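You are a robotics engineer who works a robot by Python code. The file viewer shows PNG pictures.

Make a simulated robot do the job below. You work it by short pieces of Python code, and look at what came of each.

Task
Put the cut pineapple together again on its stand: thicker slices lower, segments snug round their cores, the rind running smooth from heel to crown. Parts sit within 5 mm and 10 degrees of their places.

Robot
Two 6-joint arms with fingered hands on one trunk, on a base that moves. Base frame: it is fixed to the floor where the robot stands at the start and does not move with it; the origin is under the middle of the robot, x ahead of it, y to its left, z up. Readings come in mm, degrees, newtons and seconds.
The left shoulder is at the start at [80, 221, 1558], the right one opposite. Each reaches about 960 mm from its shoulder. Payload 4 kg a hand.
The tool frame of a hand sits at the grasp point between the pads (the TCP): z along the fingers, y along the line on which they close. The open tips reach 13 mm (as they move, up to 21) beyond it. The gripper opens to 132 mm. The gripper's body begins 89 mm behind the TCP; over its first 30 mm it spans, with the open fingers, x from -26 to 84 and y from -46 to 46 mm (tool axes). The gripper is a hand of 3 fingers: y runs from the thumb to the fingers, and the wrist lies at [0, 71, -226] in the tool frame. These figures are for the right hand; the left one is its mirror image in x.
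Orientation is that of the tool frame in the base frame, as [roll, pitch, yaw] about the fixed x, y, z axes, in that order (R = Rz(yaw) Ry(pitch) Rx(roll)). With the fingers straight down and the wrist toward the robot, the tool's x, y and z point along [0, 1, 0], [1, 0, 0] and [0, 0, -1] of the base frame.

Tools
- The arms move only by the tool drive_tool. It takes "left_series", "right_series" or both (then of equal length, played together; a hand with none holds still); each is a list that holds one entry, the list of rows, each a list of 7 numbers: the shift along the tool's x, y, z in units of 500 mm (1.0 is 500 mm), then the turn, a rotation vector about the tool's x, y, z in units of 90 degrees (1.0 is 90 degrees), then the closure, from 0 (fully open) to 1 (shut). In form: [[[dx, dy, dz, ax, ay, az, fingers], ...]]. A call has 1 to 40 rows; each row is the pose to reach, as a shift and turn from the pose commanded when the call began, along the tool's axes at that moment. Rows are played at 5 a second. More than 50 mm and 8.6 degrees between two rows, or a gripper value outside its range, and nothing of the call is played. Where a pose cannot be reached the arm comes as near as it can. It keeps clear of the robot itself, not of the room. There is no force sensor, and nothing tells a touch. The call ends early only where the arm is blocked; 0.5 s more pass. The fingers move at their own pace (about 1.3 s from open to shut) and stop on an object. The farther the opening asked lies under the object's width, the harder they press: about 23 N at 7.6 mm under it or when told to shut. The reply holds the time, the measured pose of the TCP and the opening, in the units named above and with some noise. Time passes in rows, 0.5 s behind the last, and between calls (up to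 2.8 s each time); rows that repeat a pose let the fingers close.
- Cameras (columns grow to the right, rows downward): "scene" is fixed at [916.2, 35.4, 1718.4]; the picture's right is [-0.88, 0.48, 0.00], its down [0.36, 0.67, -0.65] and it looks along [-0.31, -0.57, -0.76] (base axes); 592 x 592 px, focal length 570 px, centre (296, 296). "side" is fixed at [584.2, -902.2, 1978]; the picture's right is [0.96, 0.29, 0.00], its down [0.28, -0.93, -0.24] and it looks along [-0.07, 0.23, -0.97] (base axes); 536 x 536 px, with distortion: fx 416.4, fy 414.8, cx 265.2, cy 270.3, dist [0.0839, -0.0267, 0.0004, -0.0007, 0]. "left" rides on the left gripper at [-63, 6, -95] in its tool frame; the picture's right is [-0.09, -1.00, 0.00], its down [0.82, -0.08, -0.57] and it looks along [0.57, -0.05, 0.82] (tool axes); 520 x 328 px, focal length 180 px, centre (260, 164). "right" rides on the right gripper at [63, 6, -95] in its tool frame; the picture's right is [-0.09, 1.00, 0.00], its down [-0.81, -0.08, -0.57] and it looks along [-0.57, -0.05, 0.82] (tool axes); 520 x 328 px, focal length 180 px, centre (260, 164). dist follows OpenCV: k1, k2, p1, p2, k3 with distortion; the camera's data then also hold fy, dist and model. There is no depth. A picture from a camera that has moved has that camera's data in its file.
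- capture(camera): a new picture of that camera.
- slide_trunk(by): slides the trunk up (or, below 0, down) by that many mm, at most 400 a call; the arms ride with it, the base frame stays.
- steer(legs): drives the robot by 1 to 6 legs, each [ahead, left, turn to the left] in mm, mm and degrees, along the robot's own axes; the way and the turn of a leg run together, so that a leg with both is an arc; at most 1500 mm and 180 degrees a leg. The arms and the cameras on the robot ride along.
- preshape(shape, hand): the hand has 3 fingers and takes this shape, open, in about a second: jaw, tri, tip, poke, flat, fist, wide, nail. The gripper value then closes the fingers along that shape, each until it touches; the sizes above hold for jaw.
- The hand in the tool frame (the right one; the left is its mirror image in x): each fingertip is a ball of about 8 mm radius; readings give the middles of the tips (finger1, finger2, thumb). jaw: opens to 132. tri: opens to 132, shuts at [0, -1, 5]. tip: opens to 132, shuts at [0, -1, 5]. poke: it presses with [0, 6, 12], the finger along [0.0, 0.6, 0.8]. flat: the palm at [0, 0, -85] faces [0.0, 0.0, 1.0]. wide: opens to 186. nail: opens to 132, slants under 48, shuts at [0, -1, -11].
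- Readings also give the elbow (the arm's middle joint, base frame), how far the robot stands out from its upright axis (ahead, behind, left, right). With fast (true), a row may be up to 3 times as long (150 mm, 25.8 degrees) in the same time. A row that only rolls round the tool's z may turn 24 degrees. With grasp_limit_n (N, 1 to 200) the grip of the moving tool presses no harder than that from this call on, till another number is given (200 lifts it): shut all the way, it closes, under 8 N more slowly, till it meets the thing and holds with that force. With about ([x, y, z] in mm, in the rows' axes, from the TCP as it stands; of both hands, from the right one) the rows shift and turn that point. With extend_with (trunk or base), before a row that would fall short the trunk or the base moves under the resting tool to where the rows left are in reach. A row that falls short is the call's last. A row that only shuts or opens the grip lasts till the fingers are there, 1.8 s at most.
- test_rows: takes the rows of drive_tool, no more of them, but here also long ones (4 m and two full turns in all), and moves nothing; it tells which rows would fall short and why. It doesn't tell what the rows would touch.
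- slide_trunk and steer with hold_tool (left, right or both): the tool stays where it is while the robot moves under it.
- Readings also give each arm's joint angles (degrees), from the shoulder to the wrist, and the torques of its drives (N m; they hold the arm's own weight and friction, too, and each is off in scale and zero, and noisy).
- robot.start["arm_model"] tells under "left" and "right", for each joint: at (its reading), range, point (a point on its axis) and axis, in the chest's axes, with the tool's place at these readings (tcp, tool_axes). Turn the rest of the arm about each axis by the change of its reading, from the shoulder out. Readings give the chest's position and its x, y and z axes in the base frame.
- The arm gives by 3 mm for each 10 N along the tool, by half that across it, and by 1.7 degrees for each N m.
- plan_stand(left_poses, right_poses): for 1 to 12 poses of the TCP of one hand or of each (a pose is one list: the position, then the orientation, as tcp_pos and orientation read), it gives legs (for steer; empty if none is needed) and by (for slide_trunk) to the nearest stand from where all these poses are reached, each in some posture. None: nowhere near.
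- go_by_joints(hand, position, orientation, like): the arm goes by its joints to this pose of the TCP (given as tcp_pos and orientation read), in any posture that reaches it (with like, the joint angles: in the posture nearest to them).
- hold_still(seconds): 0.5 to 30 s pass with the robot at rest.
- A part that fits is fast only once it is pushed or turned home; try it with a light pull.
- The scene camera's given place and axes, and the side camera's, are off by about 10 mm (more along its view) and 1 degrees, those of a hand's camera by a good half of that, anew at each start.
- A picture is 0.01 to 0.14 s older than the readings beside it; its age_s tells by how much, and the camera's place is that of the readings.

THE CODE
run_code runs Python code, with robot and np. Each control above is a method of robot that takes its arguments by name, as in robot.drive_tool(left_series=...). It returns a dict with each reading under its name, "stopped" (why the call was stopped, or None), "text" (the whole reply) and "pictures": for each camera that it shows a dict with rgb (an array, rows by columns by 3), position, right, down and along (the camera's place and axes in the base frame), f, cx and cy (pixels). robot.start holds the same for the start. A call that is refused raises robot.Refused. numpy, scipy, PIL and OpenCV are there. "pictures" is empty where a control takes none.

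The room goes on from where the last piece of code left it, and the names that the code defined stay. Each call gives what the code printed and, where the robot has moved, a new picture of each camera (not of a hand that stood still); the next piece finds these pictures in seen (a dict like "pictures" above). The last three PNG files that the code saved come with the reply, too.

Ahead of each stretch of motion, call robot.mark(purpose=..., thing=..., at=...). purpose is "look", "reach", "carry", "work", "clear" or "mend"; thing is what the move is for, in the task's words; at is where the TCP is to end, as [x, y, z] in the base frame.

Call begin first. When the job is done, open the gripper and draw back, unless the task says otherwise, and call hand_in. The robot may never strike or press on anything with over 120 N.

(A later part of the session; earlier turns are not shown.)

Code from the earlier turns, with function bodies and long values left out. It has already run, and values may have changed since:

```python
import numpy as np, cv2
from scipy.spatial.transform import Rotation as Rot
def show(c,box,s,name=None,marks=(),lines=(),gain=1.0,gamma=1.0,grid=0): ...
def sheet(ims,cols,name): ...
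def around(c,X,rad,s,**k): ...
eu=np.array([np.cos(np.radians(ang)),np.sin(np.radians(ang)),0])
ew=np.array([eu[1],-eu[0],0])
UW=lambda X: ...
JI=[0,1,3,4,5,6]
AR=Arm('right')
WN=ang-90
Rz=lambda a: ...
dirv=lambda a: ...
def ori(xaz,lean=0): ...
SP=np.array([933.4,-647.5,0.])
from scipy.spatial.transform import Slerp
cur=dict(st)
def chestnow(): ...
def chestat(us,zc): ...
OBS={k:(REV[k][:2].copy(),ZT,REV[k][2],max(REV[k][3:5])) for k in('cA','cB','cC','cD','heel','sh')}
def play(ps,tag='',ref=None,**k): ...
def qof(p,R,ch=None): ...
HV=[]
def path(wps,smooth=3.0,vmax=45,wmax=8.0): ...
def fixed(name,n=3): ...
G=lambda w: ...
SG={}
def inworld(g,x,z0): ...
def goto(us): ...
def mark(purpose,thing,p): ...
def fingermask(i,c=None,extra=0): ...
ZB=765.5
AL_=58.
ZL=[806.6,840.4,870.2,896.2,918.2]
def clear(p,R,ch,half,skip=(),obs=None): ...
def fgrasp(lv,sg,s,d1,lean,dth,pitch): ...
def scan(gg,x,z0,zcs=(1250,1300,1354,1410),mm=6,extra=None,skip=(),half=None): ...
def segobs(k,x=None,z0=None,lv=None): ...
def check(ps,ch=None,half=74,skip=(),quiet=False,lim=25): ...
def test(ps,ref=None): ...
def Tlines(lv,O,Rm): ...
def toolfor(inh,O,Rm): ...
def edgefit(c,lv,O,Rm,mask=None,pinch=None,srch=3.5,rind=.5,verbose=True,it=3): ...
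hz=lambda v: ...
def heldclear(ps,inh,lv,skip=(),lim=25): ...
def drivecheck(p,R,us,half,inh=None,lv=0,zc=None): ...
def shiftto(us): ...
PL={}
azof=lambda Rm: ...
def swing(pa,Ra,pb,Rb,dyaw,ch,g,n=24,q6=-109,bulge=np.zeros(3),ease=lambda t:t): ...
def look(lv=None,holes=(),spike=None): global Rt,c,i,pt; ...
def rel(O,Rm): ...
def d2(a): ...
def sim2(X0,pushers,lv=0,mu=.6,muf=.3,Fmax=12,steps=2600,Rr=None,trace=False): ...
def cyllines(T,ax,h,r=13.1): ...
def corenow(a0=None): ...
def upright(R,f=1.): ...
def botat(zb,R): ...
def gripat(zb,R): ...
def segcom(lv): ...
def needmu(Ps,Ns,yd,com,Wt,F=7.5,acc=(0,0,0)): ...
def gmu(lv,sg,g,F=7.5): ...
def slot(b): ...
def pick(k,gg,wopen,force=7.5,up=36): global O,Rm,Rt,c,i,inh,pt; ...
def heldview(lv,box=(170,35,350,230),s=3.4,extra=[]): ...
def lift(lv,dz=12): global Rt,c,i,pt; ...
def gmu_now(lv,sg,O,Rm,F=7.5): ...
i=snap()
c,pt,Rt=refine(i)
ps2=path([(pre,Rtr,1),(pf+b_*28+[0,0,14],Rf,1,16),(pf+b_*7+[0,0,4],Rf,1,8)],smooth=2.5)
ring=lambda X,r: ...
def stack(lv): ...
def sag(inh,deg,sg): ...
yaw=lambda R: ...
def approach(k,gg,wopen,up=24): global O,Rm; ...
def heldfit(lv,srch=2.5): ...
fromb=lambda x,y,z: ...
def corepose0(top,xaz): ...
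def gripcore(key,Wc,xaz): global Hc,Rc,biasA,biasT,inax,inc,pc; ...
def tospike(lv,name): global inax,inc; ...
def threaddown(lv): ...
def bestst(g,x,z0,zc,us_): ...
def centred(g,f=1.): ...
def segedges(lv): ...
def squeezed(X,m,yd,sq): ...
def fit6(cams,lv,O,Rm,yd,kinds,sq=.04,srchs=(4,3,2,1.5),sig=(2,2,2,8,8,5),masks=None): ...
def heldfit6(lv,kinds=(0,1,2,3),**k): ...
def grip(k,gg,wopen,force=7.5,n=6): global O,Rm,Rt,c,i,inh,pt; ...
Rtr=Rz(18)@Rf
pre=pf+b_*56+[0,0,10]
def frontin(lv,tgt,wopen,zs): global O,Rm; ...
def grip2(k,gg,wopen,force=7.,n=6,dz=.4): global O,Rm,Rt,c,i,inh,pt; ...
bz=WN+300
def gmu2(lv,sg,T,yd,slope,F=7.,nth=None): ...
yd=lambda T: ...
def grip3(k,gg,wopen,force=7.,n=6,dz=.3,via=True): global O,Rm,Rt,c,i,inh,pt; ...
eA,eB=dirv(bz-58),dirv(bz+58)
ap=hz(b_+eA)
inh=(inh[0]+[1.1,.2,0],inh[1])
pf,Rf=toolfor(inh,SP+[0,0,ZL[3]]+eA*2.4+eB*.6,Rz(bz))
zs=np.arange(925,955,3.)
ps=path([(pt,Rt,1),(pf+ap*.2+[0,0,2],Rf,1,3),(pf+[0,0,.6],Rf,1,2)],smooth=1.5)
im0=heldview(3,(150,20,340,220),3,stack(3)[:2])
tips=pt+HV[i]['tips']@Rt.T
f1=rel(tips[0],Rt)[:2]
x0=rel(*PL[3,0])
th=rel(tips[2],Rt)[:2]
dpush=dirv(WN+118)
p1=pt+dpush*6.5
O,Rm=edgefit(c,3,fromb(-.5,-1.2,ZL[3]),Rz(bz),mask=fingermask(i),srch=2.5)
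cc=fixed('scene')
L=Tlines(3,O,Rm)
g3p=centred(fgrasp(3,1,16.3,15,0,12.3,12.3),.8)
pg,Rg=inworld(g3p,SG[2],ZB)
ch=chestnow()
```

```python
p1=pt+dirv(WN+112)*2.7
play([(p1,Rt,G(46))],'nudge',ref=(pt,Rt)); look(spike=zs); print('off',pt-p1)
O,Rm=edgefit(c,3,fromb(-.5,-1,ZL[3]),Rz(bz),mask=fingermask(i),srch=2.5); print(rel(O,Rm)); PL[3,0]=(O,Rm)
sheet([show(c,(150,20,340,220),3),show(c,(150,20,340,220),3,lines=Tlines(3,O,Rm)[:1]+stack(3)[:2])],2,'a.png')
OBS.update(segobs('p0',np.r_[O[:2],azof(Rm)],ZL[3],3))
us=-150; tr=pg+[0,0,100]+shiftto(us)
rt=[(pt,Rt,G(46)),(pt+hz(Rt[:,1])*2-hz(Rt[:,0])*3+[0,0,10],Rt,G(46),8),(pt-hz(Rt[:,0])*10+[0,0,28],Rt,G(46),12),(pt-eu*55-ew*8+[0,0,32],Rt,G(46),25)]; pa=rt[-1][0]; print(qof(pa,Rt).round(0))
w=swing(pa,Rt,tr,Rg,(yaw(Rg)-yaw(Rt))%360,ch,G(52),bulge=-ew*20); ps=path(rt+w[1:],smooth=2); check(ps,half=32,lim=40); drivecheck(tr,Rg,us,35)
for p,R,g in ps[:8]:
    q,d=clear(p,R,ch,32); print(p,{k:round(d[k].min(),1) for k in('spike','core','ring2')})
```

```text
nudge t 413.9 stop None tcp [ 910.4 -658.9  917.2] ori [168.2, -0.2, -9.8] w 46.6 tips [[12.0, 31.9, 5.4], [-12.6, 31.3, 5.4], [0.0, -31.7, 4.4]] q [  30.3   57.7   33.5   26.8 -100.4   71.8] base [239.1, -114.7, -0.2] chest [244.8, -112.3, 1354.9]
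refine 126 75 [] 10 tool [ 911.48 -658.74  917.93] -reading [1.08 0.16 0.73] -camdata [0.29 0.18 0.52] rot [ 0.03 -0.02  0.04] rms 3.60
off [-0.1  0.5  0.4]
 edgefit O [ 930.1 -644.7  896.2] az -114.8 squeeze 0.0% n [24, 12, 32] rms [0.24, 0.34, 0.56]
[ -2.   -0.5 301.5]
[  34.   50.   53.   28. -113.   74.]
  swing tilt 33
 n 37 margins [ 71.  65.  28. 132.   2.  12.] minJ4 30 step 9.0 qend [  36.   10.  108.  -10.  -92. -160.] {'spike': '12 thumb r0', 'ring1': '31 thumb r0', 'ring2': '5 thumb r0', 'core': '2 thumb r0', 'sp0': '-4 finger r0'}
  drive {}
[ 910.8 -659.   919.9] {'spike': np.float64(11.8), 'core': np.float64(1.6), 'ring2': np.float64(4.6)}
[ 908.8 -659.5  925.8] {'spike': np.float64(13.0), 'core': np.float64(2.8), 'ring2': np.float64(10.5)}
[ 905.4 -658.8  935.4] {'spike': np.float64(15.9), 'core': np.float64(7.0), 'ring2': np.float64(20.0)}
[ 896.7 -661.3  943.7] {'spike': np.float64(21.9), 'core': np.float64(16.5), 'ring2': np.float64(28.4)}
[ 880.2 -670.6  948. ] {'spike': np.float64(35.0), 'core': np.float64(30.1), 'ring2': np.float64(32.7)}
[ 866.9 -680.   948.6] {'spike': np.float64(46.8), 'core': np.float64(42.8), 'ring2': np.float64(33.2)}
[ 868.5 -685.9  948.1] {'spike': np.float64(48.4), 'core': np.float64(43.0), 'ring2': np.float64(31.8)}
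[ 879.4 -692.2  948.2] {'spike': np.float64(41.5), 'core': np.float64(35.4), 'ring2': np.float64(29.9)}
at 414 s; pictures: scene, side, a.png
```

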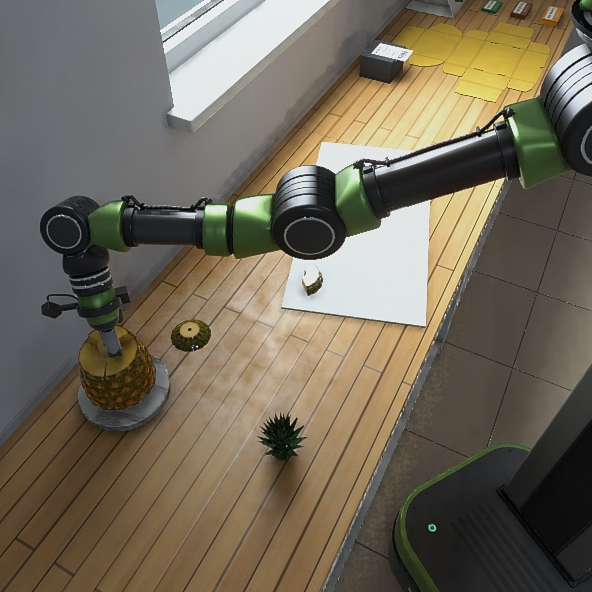

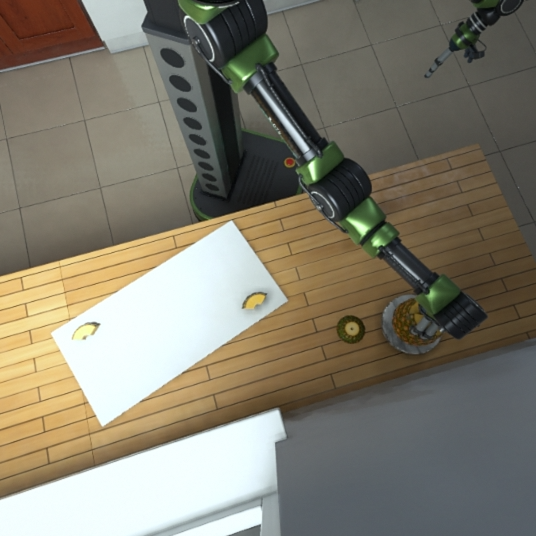

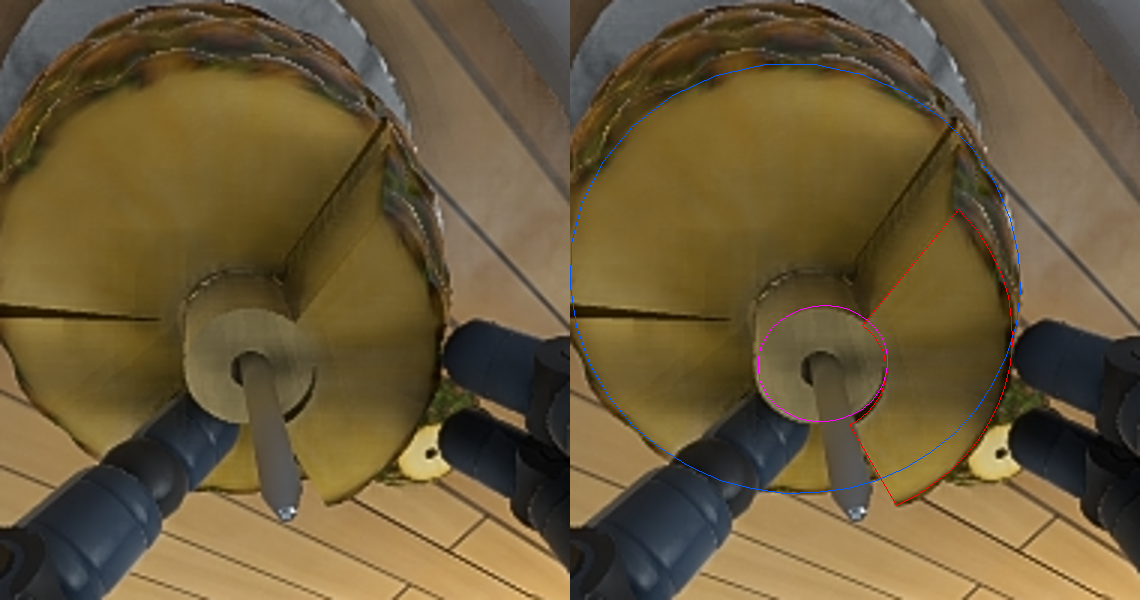

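```python
if test(ps,ref=(pt,Rt)):
    mark('reach','pineapple segment (top slice, second)',pg)
    play(ps,'swing',ref=(pt,Rt))
    if abs(cur['right_joint angles'][JI[5]]+160)<15:
        goto(us); look(); approach(2,g3p,52,up=22).save('a.png')
```

```text
test: every row is in reach | max step 20.5 mm 8.6 deg
swing t 422.4 stop None tcp [ 665.9 -600.1  886. ] ori [167.8, -0.4, -149.0] w 51.9 tips [[11.3, 33.7, 5.1], [-11.9, 34.0, 5.8], [0.1, -35.0, 3.4]] q [  36.     9.6  109.1  -10.6  -92.8 -160.4] base [239.1, -114.7, -0.2] chest [242.8, -111.3, 1354.7]
steer t 424.9 stop None tcp [ 472.1 -728.   884.5] ori [167.5, -0.3, -149.1] w 51.9 tips [[11.3, 33.7, 5.1], [-11.9, 34.0, 5.8], [0.1, -35.0, 3.4]] q [  36.2    9.6  109.1  -10.4  -92.7 -160.4] base [45.5, -238.6, -0.5] chest [49.1, -238.2, 1353.8]
refine 127 134 [] 0 tool [ 472.11 -728.32  885.19] -reading [ 0.01 -0.32  0.69] -camdata [1.1  1.44 0.37] rot [ 0.01 -0.05 -0.07] rms 0.81
 n 6 margins [ 71.  73.  40. 153.  23.  12.] minJ4 99 step 4.0 qend [  36.    7.   99.  -11.  -80. -158.] {'s2': '8 thumb r5'}
over t 426.5 stop None tcp [ 474.3 -723.6  808.8] ori [167.5, -0.3, -149.1] w 51.9 tips [[11.3, 33.7, 5.1], [-11.9, 34.0, 5.8], [0.1, -35.0, 3.4]] q [  35.6    6.4   99.8  -10.8  -80.6 -157.6] base [45.5, -238.6, -0.5] chest [48.6, -238.4, 1353.8]
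refine 128 82 [] 0 tool [ 473.77 -724.8   808.26] -reading [-0.53 -1.2  -0.54] -camdata [ 0.2  -0.66 -0.3 ] rot [ 0.03 -0.06 -0.05] rms 1.18
 off [0.7 1.  0.8]
 edgefit O [ 501.1 -734.2  765.5] az 139.5 squeeze 0.0% n [24, 14, 37] rms [0.12, 0.51, 0.78]
 was [ 499.6 -735.6  137.9]
at 426 s; pictures: scene, right, left, side, a.png
```

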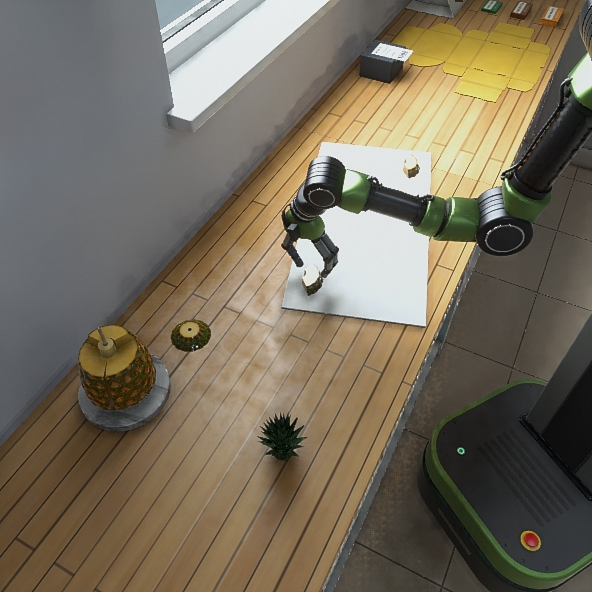

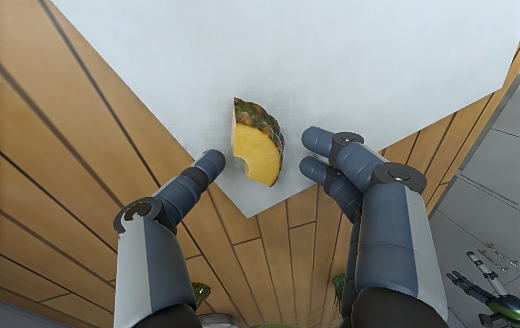

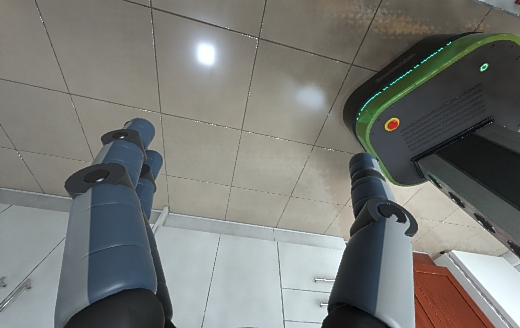

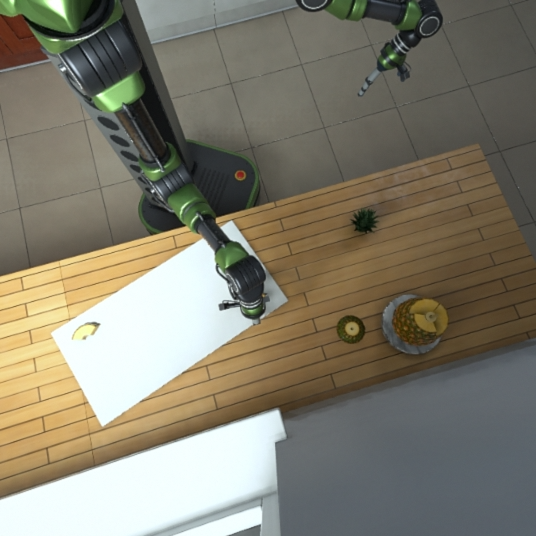

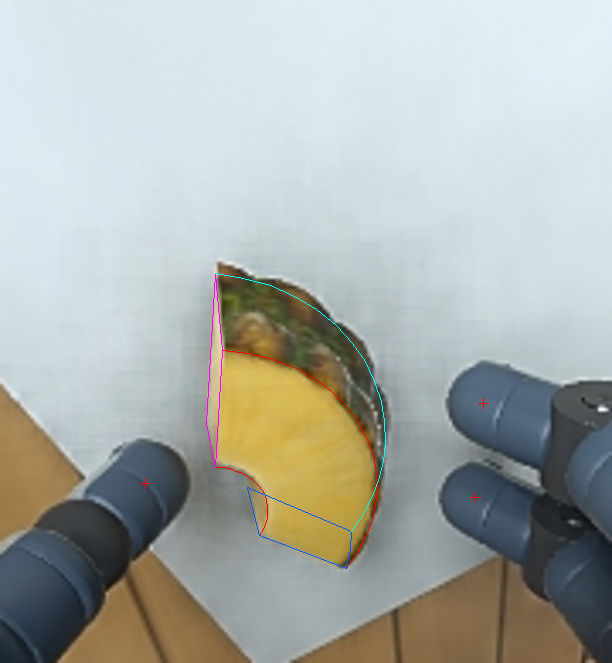

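```python
im1=grip3(2,g3p,52,dz=-.2)
bz=WN+60.5; b_=dirv(bz); pf,Rf=toolfor(inh,SP+[0,0,ZL[3]],Rz(bz)); mark('carry','pineapple segment (top slice, second)',pf)
T=(pt+HV[i]['tips']@Rt.T-O)@Rm
if gmu2(3,1,T,Rm.T@Rt[:,1],28)<.6:
    play(path([(pt,Rt,1),(pt+[0,0,10],Rt,1,4)],smooth=1.5),'lift',ref=(pt,Rt)); look(lv=3)
im2=heldview(3,(190,35,340,215),4); new=heldfit6(3,(0,1,2,3)); sheet([im1,im2],2,'a.png')
```

```text
down t 427.7 stop None tcp [ 473.7 -725.6  787.4] ori [168.2, 0.3, -147.4] w 51.7 tips [[11.3, 33.7, 5.1], [-11.9, 34.0, 5.8], [0.4, -34.0, 3.7]] q [  36.     5.5   97.1   -9.7  -75.9 -158.8] base [45.5, -238.6, -0.5] chest [46.8, -237.9, 1353.9]
refine 129 64 [] 0 tool [ 473.94 -726.26  787.21] -reading [ 0.24 -0.66 -0.19] -camdata [ 0.64  0.31 -0.08] rot [-0.03 -0.01 -0.05] rms 1.06
 edgefit O [ 501.1 -734.6  765.5] az 139.3 squeeze 0.0% n [24, 14, 37] rms [0.35, 0.4, 0.69]
 was [ 501.1 -734.2  139.5]
 to go [-0.7  0.1  2. ]
grip t 430.0 stop None tcp [ 475.3 -723.9  785.2] ori [168.3, 0.4, -147.4] w 33.2 tips [[12.2, 18.1, 5.4], [-12.0, 24.7, 5.0], [0.1, -26.9, 3.1]] q [  36.     5.4   97.    -9.6  -75.6 -158.7] base [45.5, -238.6, -0.5] chest [47.2, -238.0, 1353.7]
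refine 130 66 [] 0 tool [ 474.37 -725.55  785.26] -reading [-0.93 -1.65  0.06] -camdata [ 0.71 -0.37 -0.44] rot [-0.    0.03 -0.05] rms 1.08
 off [ 0.1 -0.1 -0. ]
 edgefit O [ 501.4 -736.4  765.5] az 137.6 squeeze 2.3% n [24, 14, 37] rms [0.12, 0.35, 0.76]
 tips [[48.6, 17.1, 18.0], [48.5, -7.9, 19.9], [2.4, 16.9, 11.3]] s 15.6 need 0.57
lift t 431.2 stop None tcp [ 472.2 -725.5  793.3] ori [168.0, 0.4, -147.4] w 32.4 tips [[12.2, 18.1, 5.4], [-12.0, 24.7, 5.0], [0.2, -27.0, 3.2]] q [  36.1    5.5   98.2   -9.5  -77.2 -159. ] base [45.5, -238.6, -0.5] chest [48.5, -238.4, 1354.9]
refine 131 70 [] 0 tool [ 472.9  -725.31  792.68] -reading [ 0.7   0.19 -0.62] -camdata [ 0.09 -0.43  0.15] rot [ 0.05 -0.   -0.04] rms 1.07
 fit6 [ 0.2  1.6 -0.8  4.5  4.8  0.2  4.1] cost 5 O [ 499.1 -733.4  768.8] az 137.8 up [ 5.1 -4.7]
 moved [-1.   1.1  1.1] turn [-6.4  1.6  0.2]
at 431 s; pictures: scene, right, side, a.png
```

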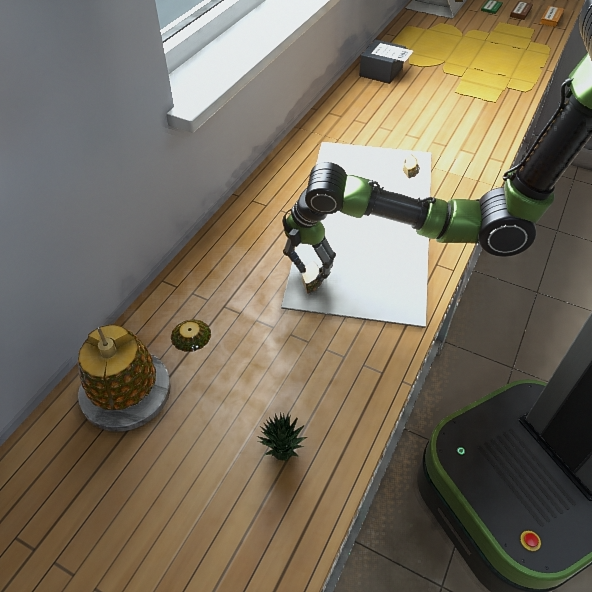

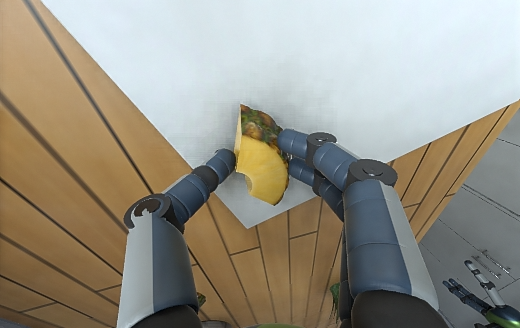

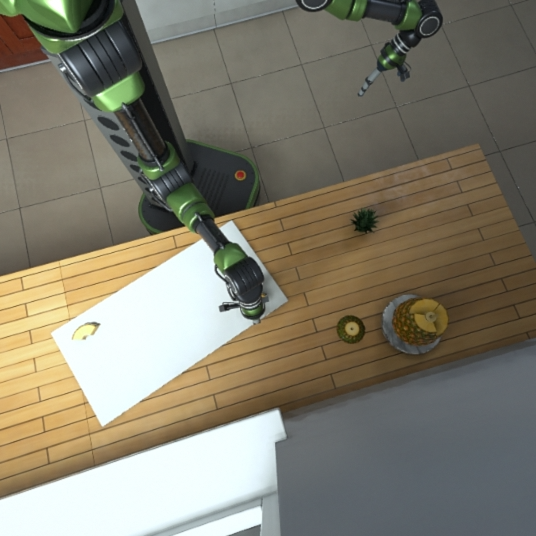

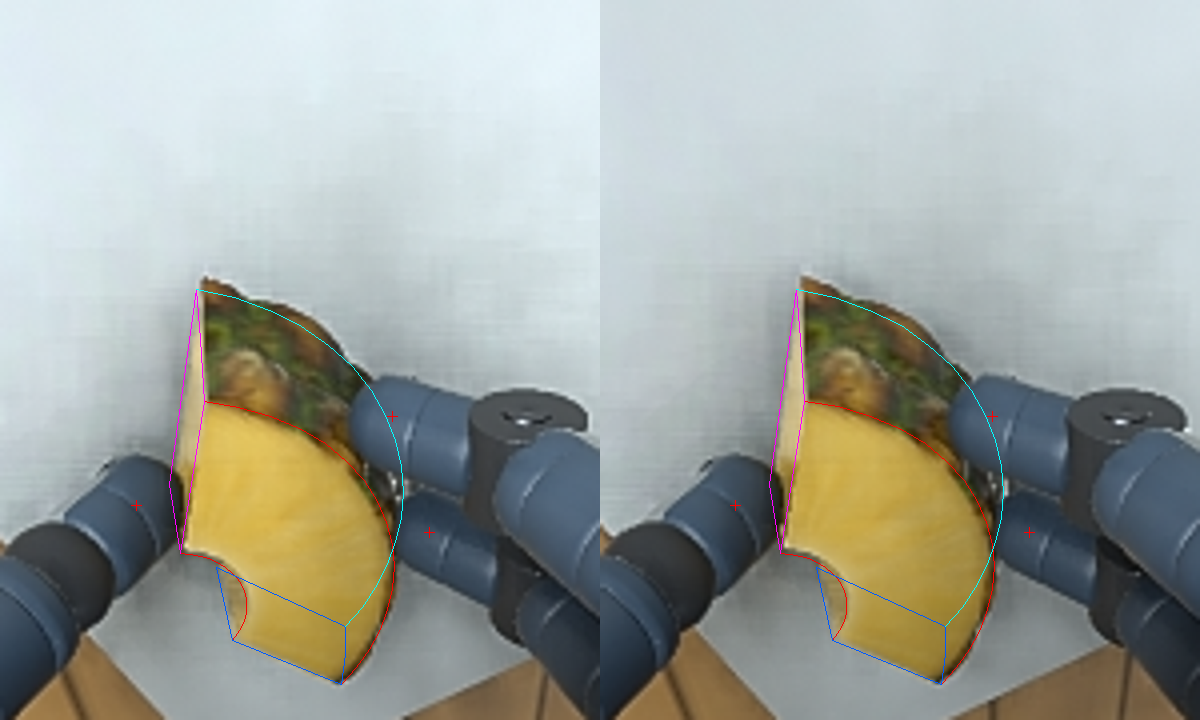

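```python
import inspect
np.set_printoptions(precision=1,suppress=True)
tips=np.array(cur['right_fingertips']); Ts=(tips-inh[0])@inh[1]; print('tips in seg',Ts, 's',Ts[2]@dirv(AL_), 'r',np.hypot(*Ts[2,:2]))
print(rel(*PL[3,0]),[rel(*PL[2,j]) for j in range(3)])
eA=dirv(bz+58); eB=dirv(bz-58)
for off in (2.,2.5,3.,3.5):
    O=SP*[1,1,0]+[0,0,ZL[3]+.6]+eA*off+eB*.6
    pf,Rf=toolfor(inh,O,Rz(bz)); T=pf+tips@Rf.T; print(off,rel(O,Rz(bz)),'thumb r',np.hypot(*(T[2,:2]-SP[:2])),'z',T[:,2]-ZL[3])
for zc in (1300,1354,1410):
  for u in (650,690,730,770):
    q=qof(pf,Rf,chestat(u,zc)); print(zc,u,q, None if q is None else AR.margin(q))
```

```text
tips in seg [[48.6 17.1 18. ]
 [48.5 -7.9 19.9]
 [ 2.4 17.  11.2]] s 15.683749642256691 r 17.170974882442607
[ -2.   -0.5 301.5] [array([ -1.1,   1.9, 302.4]), array([-1.5,  0.5, 60.9]), array([  0.2,   1.6, 183.4])]
2.0 [-0.4  1.8 60.5] thumb r 18.576750583247772 z [18.6 20.5 11.8]
2.5 [-0.6  2.2 60.5] thumb r 19.046427202664006 z [18.6 20.5 11.8]
3.0 [-0.8  2.7 60.5] thumb r 19.517610410615394 z [18.6 20.5 11.8]
3.5 [-1.1  3.1 60.5] thumb r 19.990193673267534 z [18.6 20.5 11.8]
1300 650 [  72.7   49.9   56.7  -28.6 -117.4  -72.8] [ 34.3  74.1  54.7 135.4  -2.4  99.2]
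1300 690 [  76.    52.7   51.3  -28.5 -113.6  -74.5] [ 31.   71.3  49.3 135.5   1.4  97.5]
1300 730 [  79.2   56.5   43.8  -28.2 -108.9  -75.6] [ 27.8  67.5  41.8 135.8   6.1  96.4]
1300 770 [  82.3   62.2   32.4  -27.8 -102.4  -75.6] [ 24.7  61.8  30.4 136.2  12.6  96.4]
1354 650 [  72.7   48.5   50.3  -27.  -110.5  -68.8] [ 34.3  75.5  48.3 137.    4.5 103.2]
1354 690 [  76.    51.8   44.1  -27.1 -106.4  -70.5] [ 31.   72.2  42.1 136.9   8.6 101.5]
1354 730 [  79.2   56.6   34.6  -27.1 -100.9  -71.3] [ 27.8  67.4  32.6 136.9  14.1 100.7]
1354 770 None None
1410 650 [  72.7   49.1   39.8  -25.7 -101.7  -64.3] [ 34.3  74.9  37.8 138.3  13.3 107.7]
1410 690 [ 76.   53.8  30.7 -26.1 -96.2 -65.3] [ 31.   70.2  28.7 137.9  18.8 106.7]
1410 730 None None
1410 770 None None
at 431 s; pictures: none, as the robot has not moved
```

```python
us=720
O=SP*[1,1,0]+[0,0,ZL[3]+.6]+eA*3.6+eB*1.0
pf,Rf=toolfor(inh,O,Rz(bz)); print(rel(O,Rz(bz)),pf,ori(Rf) if callable(ori) else '')
Rtr=Rz(18)@Rf; pre=pf-ew*130+eu*30+[0,0,22]; tr=pre+shiftto(us)
print(pt,tr,UW(tr),UW(pt))
ps=path([(pt,Rt,1),(pt+[0,0,30],Rt,1,20),(pt+(tr-pt)*.3*np.array([1,1,0])+[0,0,90],Slerp([0,1],Rot.from_matrix([Rt,Rtr]))(.3).as_matrix(),1,35),(tr,Rtr,1,40)],smooth=3.5,wmax=6.5)
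check(ps,half=25); heldclear(ps,inh,3); drivecheck(tr,Rtr,us,25,inh,3); test(ps,ref=(pt,Rt))
ps2=path([(pre,Rtr,1),(pf+b_*55-ew*25+[0,0,18],Rz(4)@Rf,1,30),(pf+b_*28+[0,0,11],Rf,1,16),(pf+b_*8+[0,0,4],Rf,1,9)],smooth=2.5,wmax=6)
check(ps2,ch=chestat(us,1355),half=25); heldclear(ps2,inh,3)
```

```text
Traceback (most recent call last):
  File "code179", line 3, in <module>
    pf,Rf=toolfor(inh,O,Rz(bz)); print(rel(O,Rz(bz)),pf,ori(Rf) if callable(ori) else '')
                                                        ~~~^^^^
  File "code12", line 9, in ori
    return Rz(xaz)@Ry(lean)@Rx(180)
           ~~^^^^^
  File "code12", line 3, in <lambda>
    Rz=lambda a:Rot.from_euler('z',a,degrees=True).as_matrix()
                ~~~~~~~~~~~~~~^^^^^^^^^^^^^^^^^^^^
ValueError: Expected `angles` parameter to have shape (N, 1), got (3, 3).
at 431 s; pictures: none, as the robot has not moved
```

```python
print(rel(O,Rz(bz)),pf)
Rtr=Rz(18)@Rf; pre=pf-ew*130+eu*30+[0,0,22]; tr=pre+shiftto(us)
print(pt,tr,UW(tr),UW(pt))
ps=path([(pt,Rt,1),(pt+[0,0,30],Rt,1,20),(pt+(tr-pt)*.3*np.array([1,1,0])+[0,0,90],Slerp([0,1],Rot.from_matrix([Rt,Rtr]))(.3).as_matrix(),1,35),(tr,Rtr,1,40)],smooth=3.5,wmax=6.5)
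check(ps,half=25); heldclear(ps,inh,3); drivecheck(tr,Rtr,us,25,inh,3); test(ps,ref=(pt,Rt))
ps2=path([(pre,Rtr,1),(pf+b_*55-ew*25+[0,0,18],Rz(4)@Rf,1,30),(pf+b_*28+[0,0,11],Rf,1,16),(pf+b_*8+[0,0,4],Rf,1,9)],smooth=2.5,wmax=6)
check(ps2,ch=chestat(us,1355),half=25); heldclear(ps2,inh,3)
```

```text
[-0.7  3.2 60.5] [ 960.4 -631.5  916.6]
[ 472.9 -725.3  792.7] [ 187.5 -990.7  938.6] [-394.2  356.5] [ -9.4 294.2]
 n 23 margins [ 27.  72.  39. 132.  -0.  13.] minJ4 89 step 4.0 qend [  80.   29.   89.  -32. -115. -102.] {'table': '17 thumb r0'}
  held {'table': '11 r0'}
  drive {'ring2': '57 finger t0.90'}
  held {'ring2': '29 r19'}
 test: every row is in reach | max step 24.3 mm 6.4 deg
 n 11 margins [ 27.  68.  35. 132.   0.  71.] minJ4 37 step 10.0 qend [  78.   56.   37.  -27. -103.  -71.] {'spike': '10 thumb r10', 'ring2': '7 thumb r10', 'core': '0 thumb r10', 'sp0': '19 thumb r10'}
  held {'spike': '17 r10', 'ring2': '5 r10', 'core': '7 r10', 'sp0': '10 r10'}
at 431 s; pictures: scene, side
```

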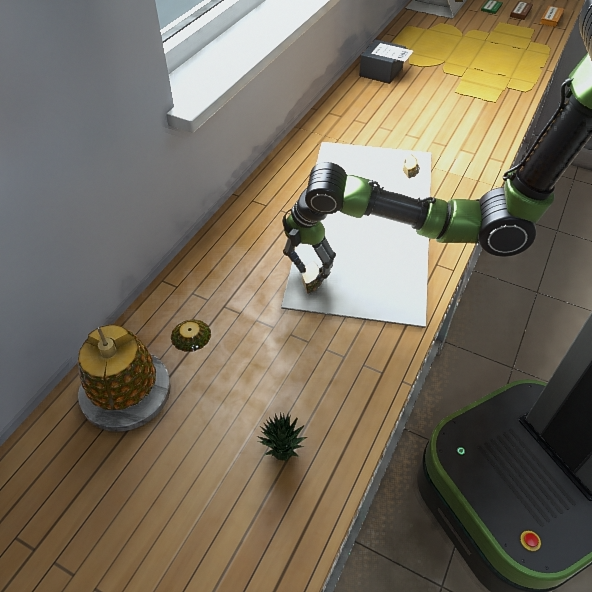

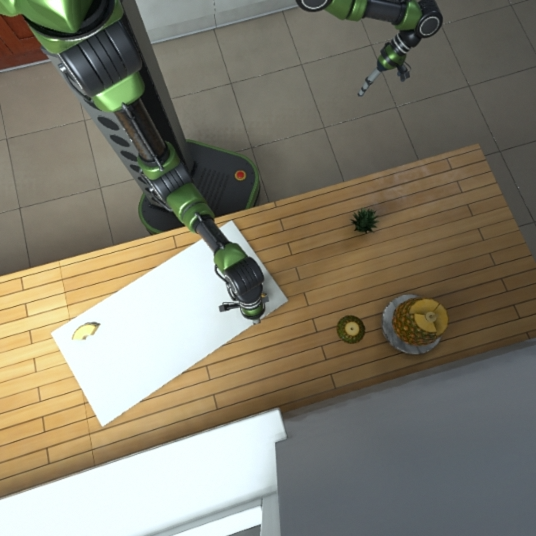

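```python
us=725
for du,dw,dz,ya in ((30,130,22,18),(10,125,22,18),(0,120,22,18),(10,125,15,10),(10,125,15,25),(0,120,12,18)):
    Rtr=Rz(ya)@Rf; pre=pf-ew*dw+eu*du+[0,0,dz]; q=qof(pre,Rtr,chestat(us,1355)); print(du,dw,dz,ya,q,AR.margin(q)); drivecheck(pre+shiftto(us),Rtr,us,25,inh,3)
```

```text
30 130 22 18 [  81.    29.2   88.4  -31.7 -114.5 -102.4] [ 26.   94.8  58.6 132.3   0.5  69.6]
  drive {'ring2': '57 finger t0.90'}
  held {'ring2': '29 r19'}
10 125 22 18 [  82.7   31.1   85.2  -31.2 -112.6 -103. ] [ 24.3  92.9  61.8 132.8   2.4  69. ]
  drive {'ring2': '54 finger t0.95'}
  held {'ring1': '49 r19', 'ring2': '27 r19', 'sp0': '47 r18'}
0 120 22 18 [  83.4   32.5   82.9  -30.9 -111.5 -103.1] [ 23.6  91.5  64.1 133.1   3.5  68.9]
  drive {'ring2': '49 finger t0.95'}
  held {'ring1': '49 r20', 'ring2': '25 r20', 'sp0': '44 r19'}
10 125 15 10 [  82.7   31.3   83.7  -31.6 -115.2  -95.5] [ 24.3  92.7  63.3 132.4  -0.2  76.5]
  drive {'ring2': '47 finger t0.95'}
  held {'ring1': '43 r19', 'ring2': '23 r19'}
10 125 15 25 [  82.8   30.3   85.3  -30.  -108.8 -108.5] [ 24.2  93.7  61.7 134.    6.2  63.5]
  drive {'ring2': '51 finger t0.95'}
  held {'ring1': '42 r19', 'ring2': '20 r19', 'sp0': '44 r18'}
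0 120 12 18 [  83.4   32.    82.   -30.6 -110.3 -102.3] [ 23.6  92.   65.  133.4   4.7  69.7]
  drive {'ring1': '59 finger t0.95', 'ring2': '42 finger t0.95'}
  held {'ring1': '39 r20', 'ring2': '17 r20', 'sp0': '44 r19'}
at 431 s; pictures: none, as the robot has not moved
```

```python
Rtr=Rz(24)@Rf; pre=pf-ew*130+eu*15+[0,0,20]; tr=pre+shiftto(us)
ps=path([(pt,Rt,1),(pt+[0,0,30],Rt,1,20),(pt+(tr-pt)*.3*np.array([1,1,0])+[0,0,90],Slerp([0,1],Rot.from_matrix([Rt,Rtr]))(.3).as_matrix(),1,35),(tr,Rtr,1,40)],smooth=3.5,wmax=6.5)
Q=check(ps,half=25); heldclear(ps,inh,3); drivecheck(tr,Rtr,us,25,inh,3)
mark('carry','top slice segment',pf)
r=play(ps,'up',ref=(pt,Rt))
if not r.get('stopped') and cur['right_gripper_width']>28:
    goto(us); look(lv=3,spike=np.arange(925,955,3.)); heldview(3,(120,10,400,260),3,stack(3)).save('a.png'); print(pt-pre)
```

```text
n 22 margins [ 25.  72.  39. 134.   4.  13.] minJ4 87 step 4.0 qend [  82.   30.   87.  -30. -111. -108.] {'table': '17 thumb r0'}
  held {'table': '11 r0'}
  drive {'ring2': '58 finger t0.90'}
  held {'ring1': '48 r19', 'ring2': '27 r19', 'sp0': '49 r18'}
up t 436.8 stop None tcp [  170.4 -1000.2   936. ] ori [168.4, 0.3, 102.9] w 32.4 tips [[12.2, 18.1, 5.4], [-12.0, 24.7, 5.0], [0.2, -27.0, 3.2]] q [  82.2   29.3   88.4  -30.4 -111.3 -108.4] base [45.5, -238.6, -0.5] chest [47.4, -240.9, 1354.9]
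steer t 441.5 stop None tcp [ 889.7 -510.7  934.7] ori [168.4, 0.3, 102.5] w 32.4 tips [[12.2, 18.1, 5.4], [-12.0, 24.7, 5.0], [0.2, -27.0, 3.2]] q [  82.3   29.2   88.5  -30.4 -111.2 -108.5] base [768.8, 251.8, -1.0] chest [772.4, 249.7, 1354.8]
refine 132 130 [] 10 tool [ 887.91 -511.65  935.06] -reading [-1.79 -0.95  0.36] -camdata [-1.48  0.52  1.02] rot [0.01 0.03 0.02] rms 2.17
[-12.8   3.4  -1.5]
at 442 s; pictures: scene, right, left, side, a.png
```

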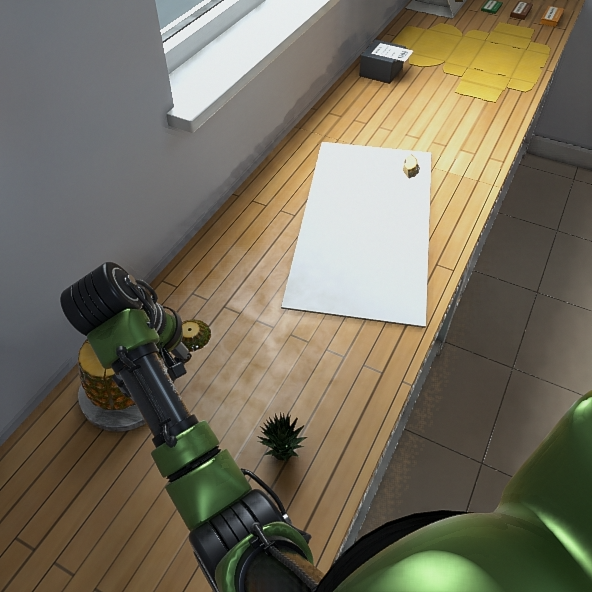

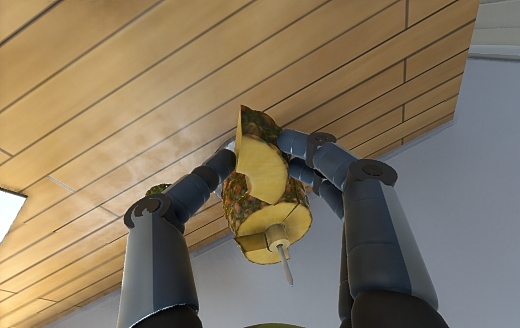

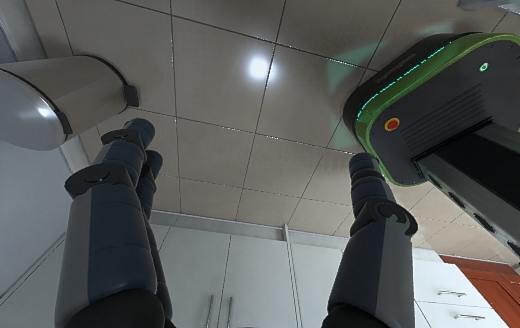

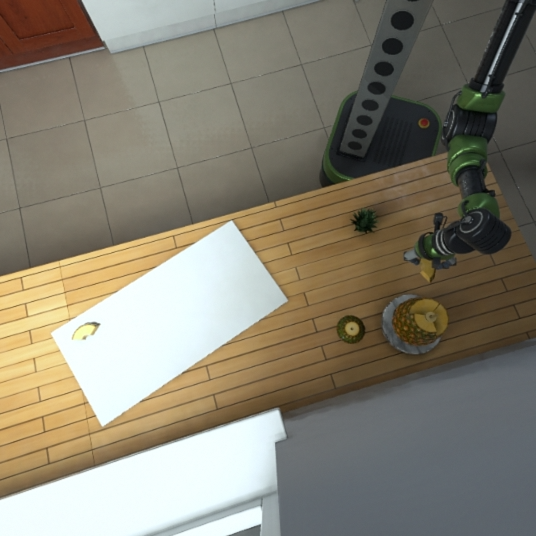

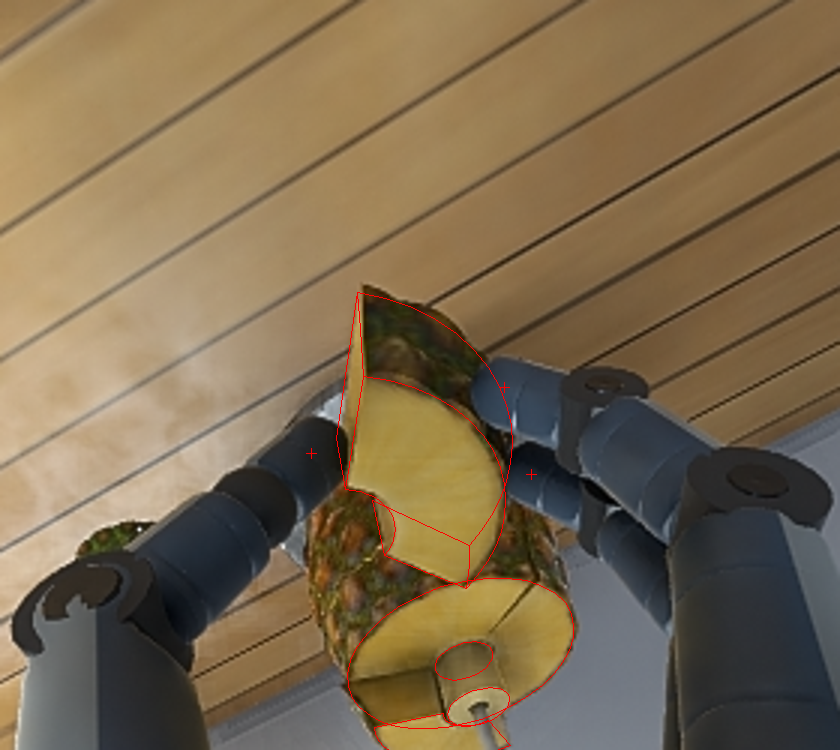

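```python
new=heldfit(3)
ps=path([(pt,Rt,1),(pf+b_*55-ew*25+[0,0,18],Rz(4)@Rf,1,30),(pf+b_*28+[0,0,11],Rf,1,16),(pf+b_*9+[0,0,4.5],Rf,1,9)],smooth=2.5,wmax=6)
Q=check(ps,half=25); heldclear(ps,inh,3)
if Q is not None:
    play(ps,'near',ref=(pt,Rt)); look(lv=3,spike=np.arange(925,955,3.)); print('off',pt-ps[-1][0]); new=heldfit(3)
    print(rel(pt+Rt@new[0],Rt@new[1]),(pt+Rt@new[0])[2]-ZL[3])
    sheet([heldview(3,(170,60,350,260),4,stack(3)),show(c,(170,60,350,260),4)],2,'a.png')
```

```text
edgefit O [ 867.6 -533.   915.2] az 27.7 squeeze 6.1% n [24, 14, 37] rms [0.41, 0.19, 0.62]
 moved [ 0.4 -0.8 -0.2] turn 0.20
 n 12 margins [ 26.  66.  32. 133.   3.  65.] minJ4 34 step 9.0 qend [  76.   57.   34.  -27. -102.  -70.] {'spike': '10 thumb r11', 'ring2': '7 thumb r11', 'core': '1 thumb r11', 'sp0': '20 thumb r11'}
  held {'spike': '18 r11', 'ring2': '5 r11', 'core': '8 r11', 'sp0': '11 r11'}
near t 444.4 stop None tcp [ 971.1 -629.7  921.9] ori [168.1, 0.6, 79.4] w 31.9 tips [[12.2, 18.1, 5.4], [-11.8, 25.2, 5.8], [0.1, -26.0, 3.3]] q [  76.7   55.7   38.   -26.7 -103.4  -70.9] base [768.8, 251.8, -1.0] chest [773.2, 249.5, 1355.6]
refine 133 66 [] 10 tool [ 970.44 -629.38  921.75] -reading [-0.66  0.32 -0.15] -camdata [-0.18  1.24  1.08] rot [ 0.15 -0.05 -0.  ] rms 0.89
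off [1.1 1.5 0.7]
 edgefit O [ 944.3 -642.2  901.9] az 5.0 squeeze 4.9% n [24, 14, 37] rms [0.09, 0.26, 0.54]
 moved [-0.5  0.3  0.1] turn 0.60
[ 3.8 12.7 61.3] 5.733189897436887
at 444 s; pictures: scene, right, side, a.png
```

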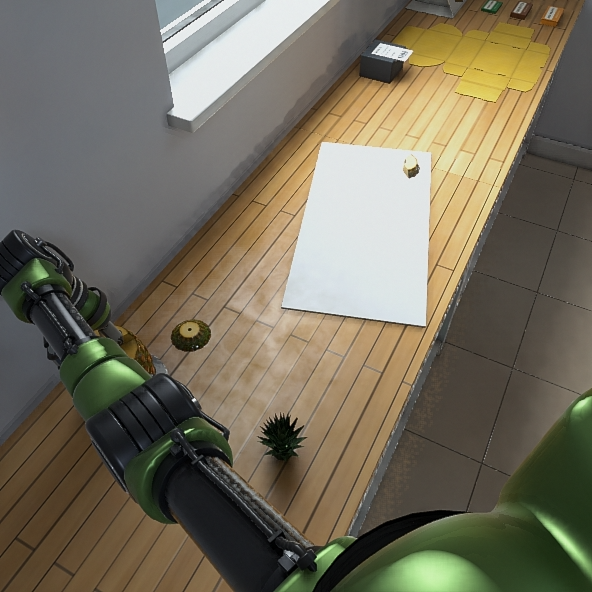

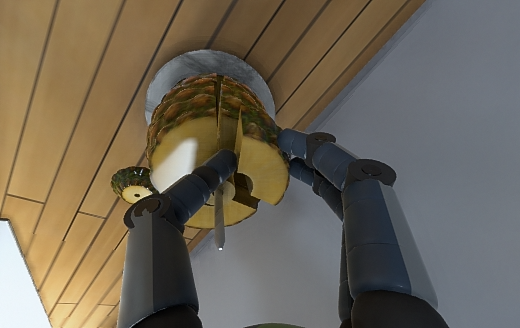

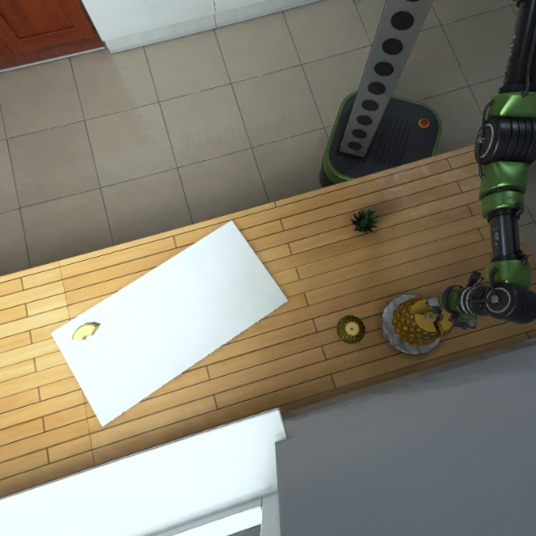

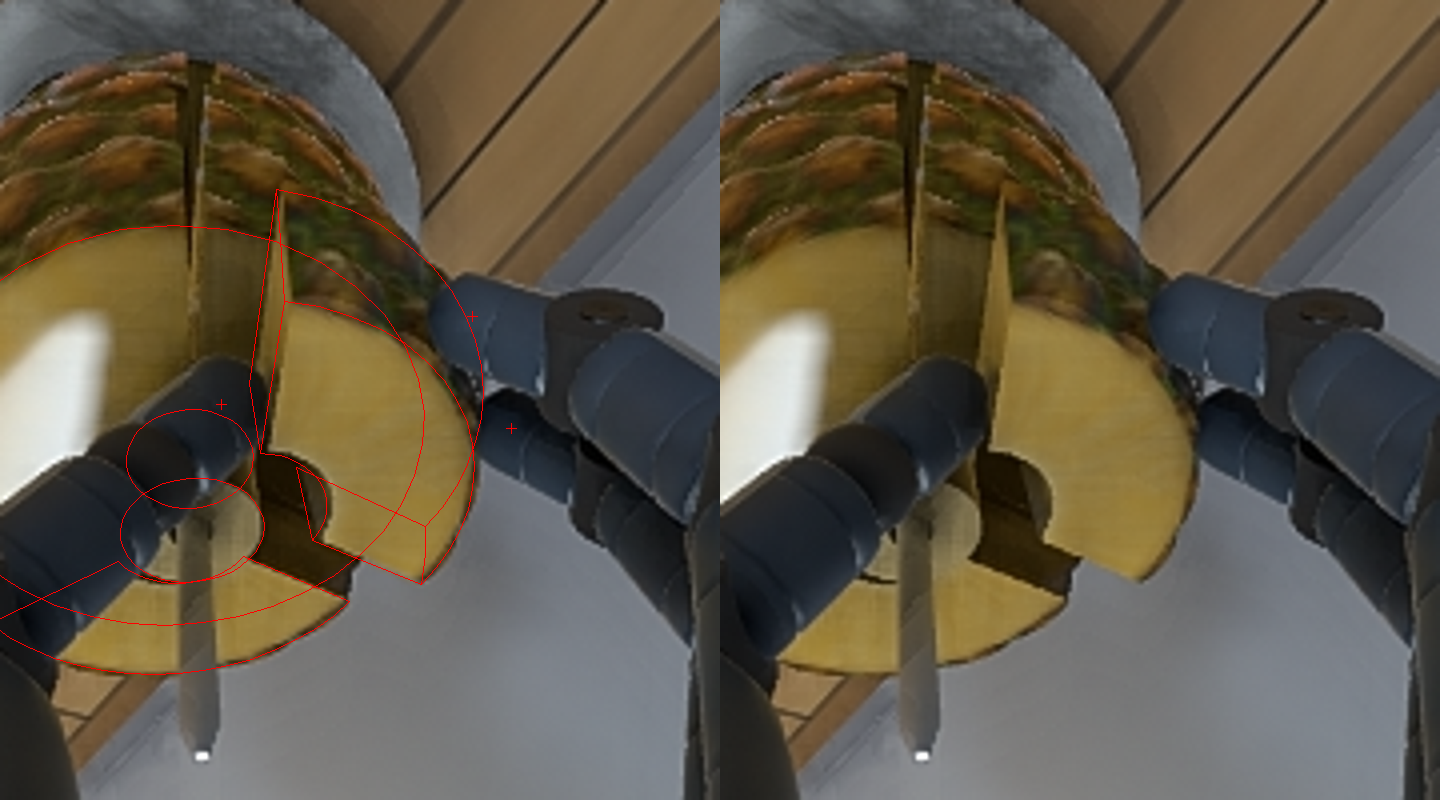

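```python
inh=new
O=SP*[1,1,0]+[0,0,ZL[3]+.5]+eA*3.5+eB*1.0
pf,Rf=toolfor(inh,O,Rz(bz)); T=pf+HV[i]['tips']@Rf.T; print('thumb r',np.hypot(*(T[2,:2]-SP[:2])))
ps=path([(pt,Rt,1),(pf+(pt-pf)*[.25,.25,.4],Rf,1,4),(pf,Rf,1,2.5)],smooth=1.5); play(ps,'home',ref=(pt,Rt)); look(lv=3,spike=np.arange(925,955,3.)); print('off',pt-pf)
new=heldfit(3); r_=rel(pt+Rt@new[0],Rt@new[1]); dz=(pt+Rt@new[0])[2]-ZL[3]; print(r_,dz)
im0=heldview(3,(170,60,350,260),4,stack(3))
if np.hypot(*r_[:2])<5 and dz<1.8:
    mark('clear','top slice segment',pt)
    play([(pt,Rt,G(44))],'open',ref=(pt,Rt)); look(spike=np.arange(925,955,3.)); fm=fingermask(i)
    PL[3,1]=((pt+Rt@new[0])*[1,1,0]+[0,0,ZL[3]],Rz(bz))
    for j in(0,1):
        PL[3,j]=edgefit(c,3,*PL[3,j],mask=fm,srch=2.5); print(rel(*PL[3,j]))
sheet([im0,show(c,(170,60,350,260),4,lines=stack(3)[1:],marks=list(pt+HV[i]['tips']@Rt.T))],2,'a.png')
```

```text
thumb r 20.141037976860247
home t 445.7 stop None tcp [ 961.3 -631.9  916.8] ori [168.4, 0.4, 78.3] w 31.9 tips [[12.2, 18.1, 5.4], [-11.8, 25.2, 5.8], [0.1, -26.0, 3.3]] q [  77.6   56.5   35.5  -26.6 -102.1  -70.1] base [768.8, 251.8, -1.0] chest [773.2, 249.7, 1355.6]
refine 134 59 [] 10 tool [ 960.34 -631.82  916.93] -reading [-0.96  0.08  0.13] -camdata [-0.19  1.82 -0.11] rot [ 0.03  0.07 -0.05] rms 0.67
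off [ 0.1 -0.5  0.5]
 edgefit O [ 933.9 -644.3  897.2] az 3.8 squeeze 4.6% n [24, 14, 37] rms [0.14, 0.33, 0.51]
 moved [-0.1 -0.  -0. ] turn 0.21
[-0.2  2.9 60.1] 0.9694417979010268
open t 446.9 stop None tcp [ 961.1 -632.1  917.3] ori [168.4, 0.5, 78.2] w 47.7 tips [[12.1, 31.2, 6.5], [-11.7, 31.0, 5.6], [-1.0, -35.3, 3.7]] q [  77.6   56.6   35.4  -26.7 -102.1  -70.1] base [768.8, 251.8, -1.0] chest [773.1, 249.8, 1355.6]
refine 135 56 [] 10 tool [ 960.07 -631.96  917.37] -reading [-1.03  0.14  0.07] -camdata [-0.21  1.89 -0.1 ] rot [ 0.06  0.08 -0.09] rms 0.58
 edgefit O [ 930.1 -645.2  896.2] az -114.7 squeeze 0.0% n [17, 11, 27] rms [0.44, 0.58, 0.54]
[ -1.6  -0.8 301.5]
 edgefit O [ 933.7 -645.   896.2] az 3.9 squeeze 0.0% n [24, 14, 37] rms [0.17, 0.39, 0.68]
[ 0.2  2.3 60.2]
at 447 s; pictures: scene, right, side, a.png
```

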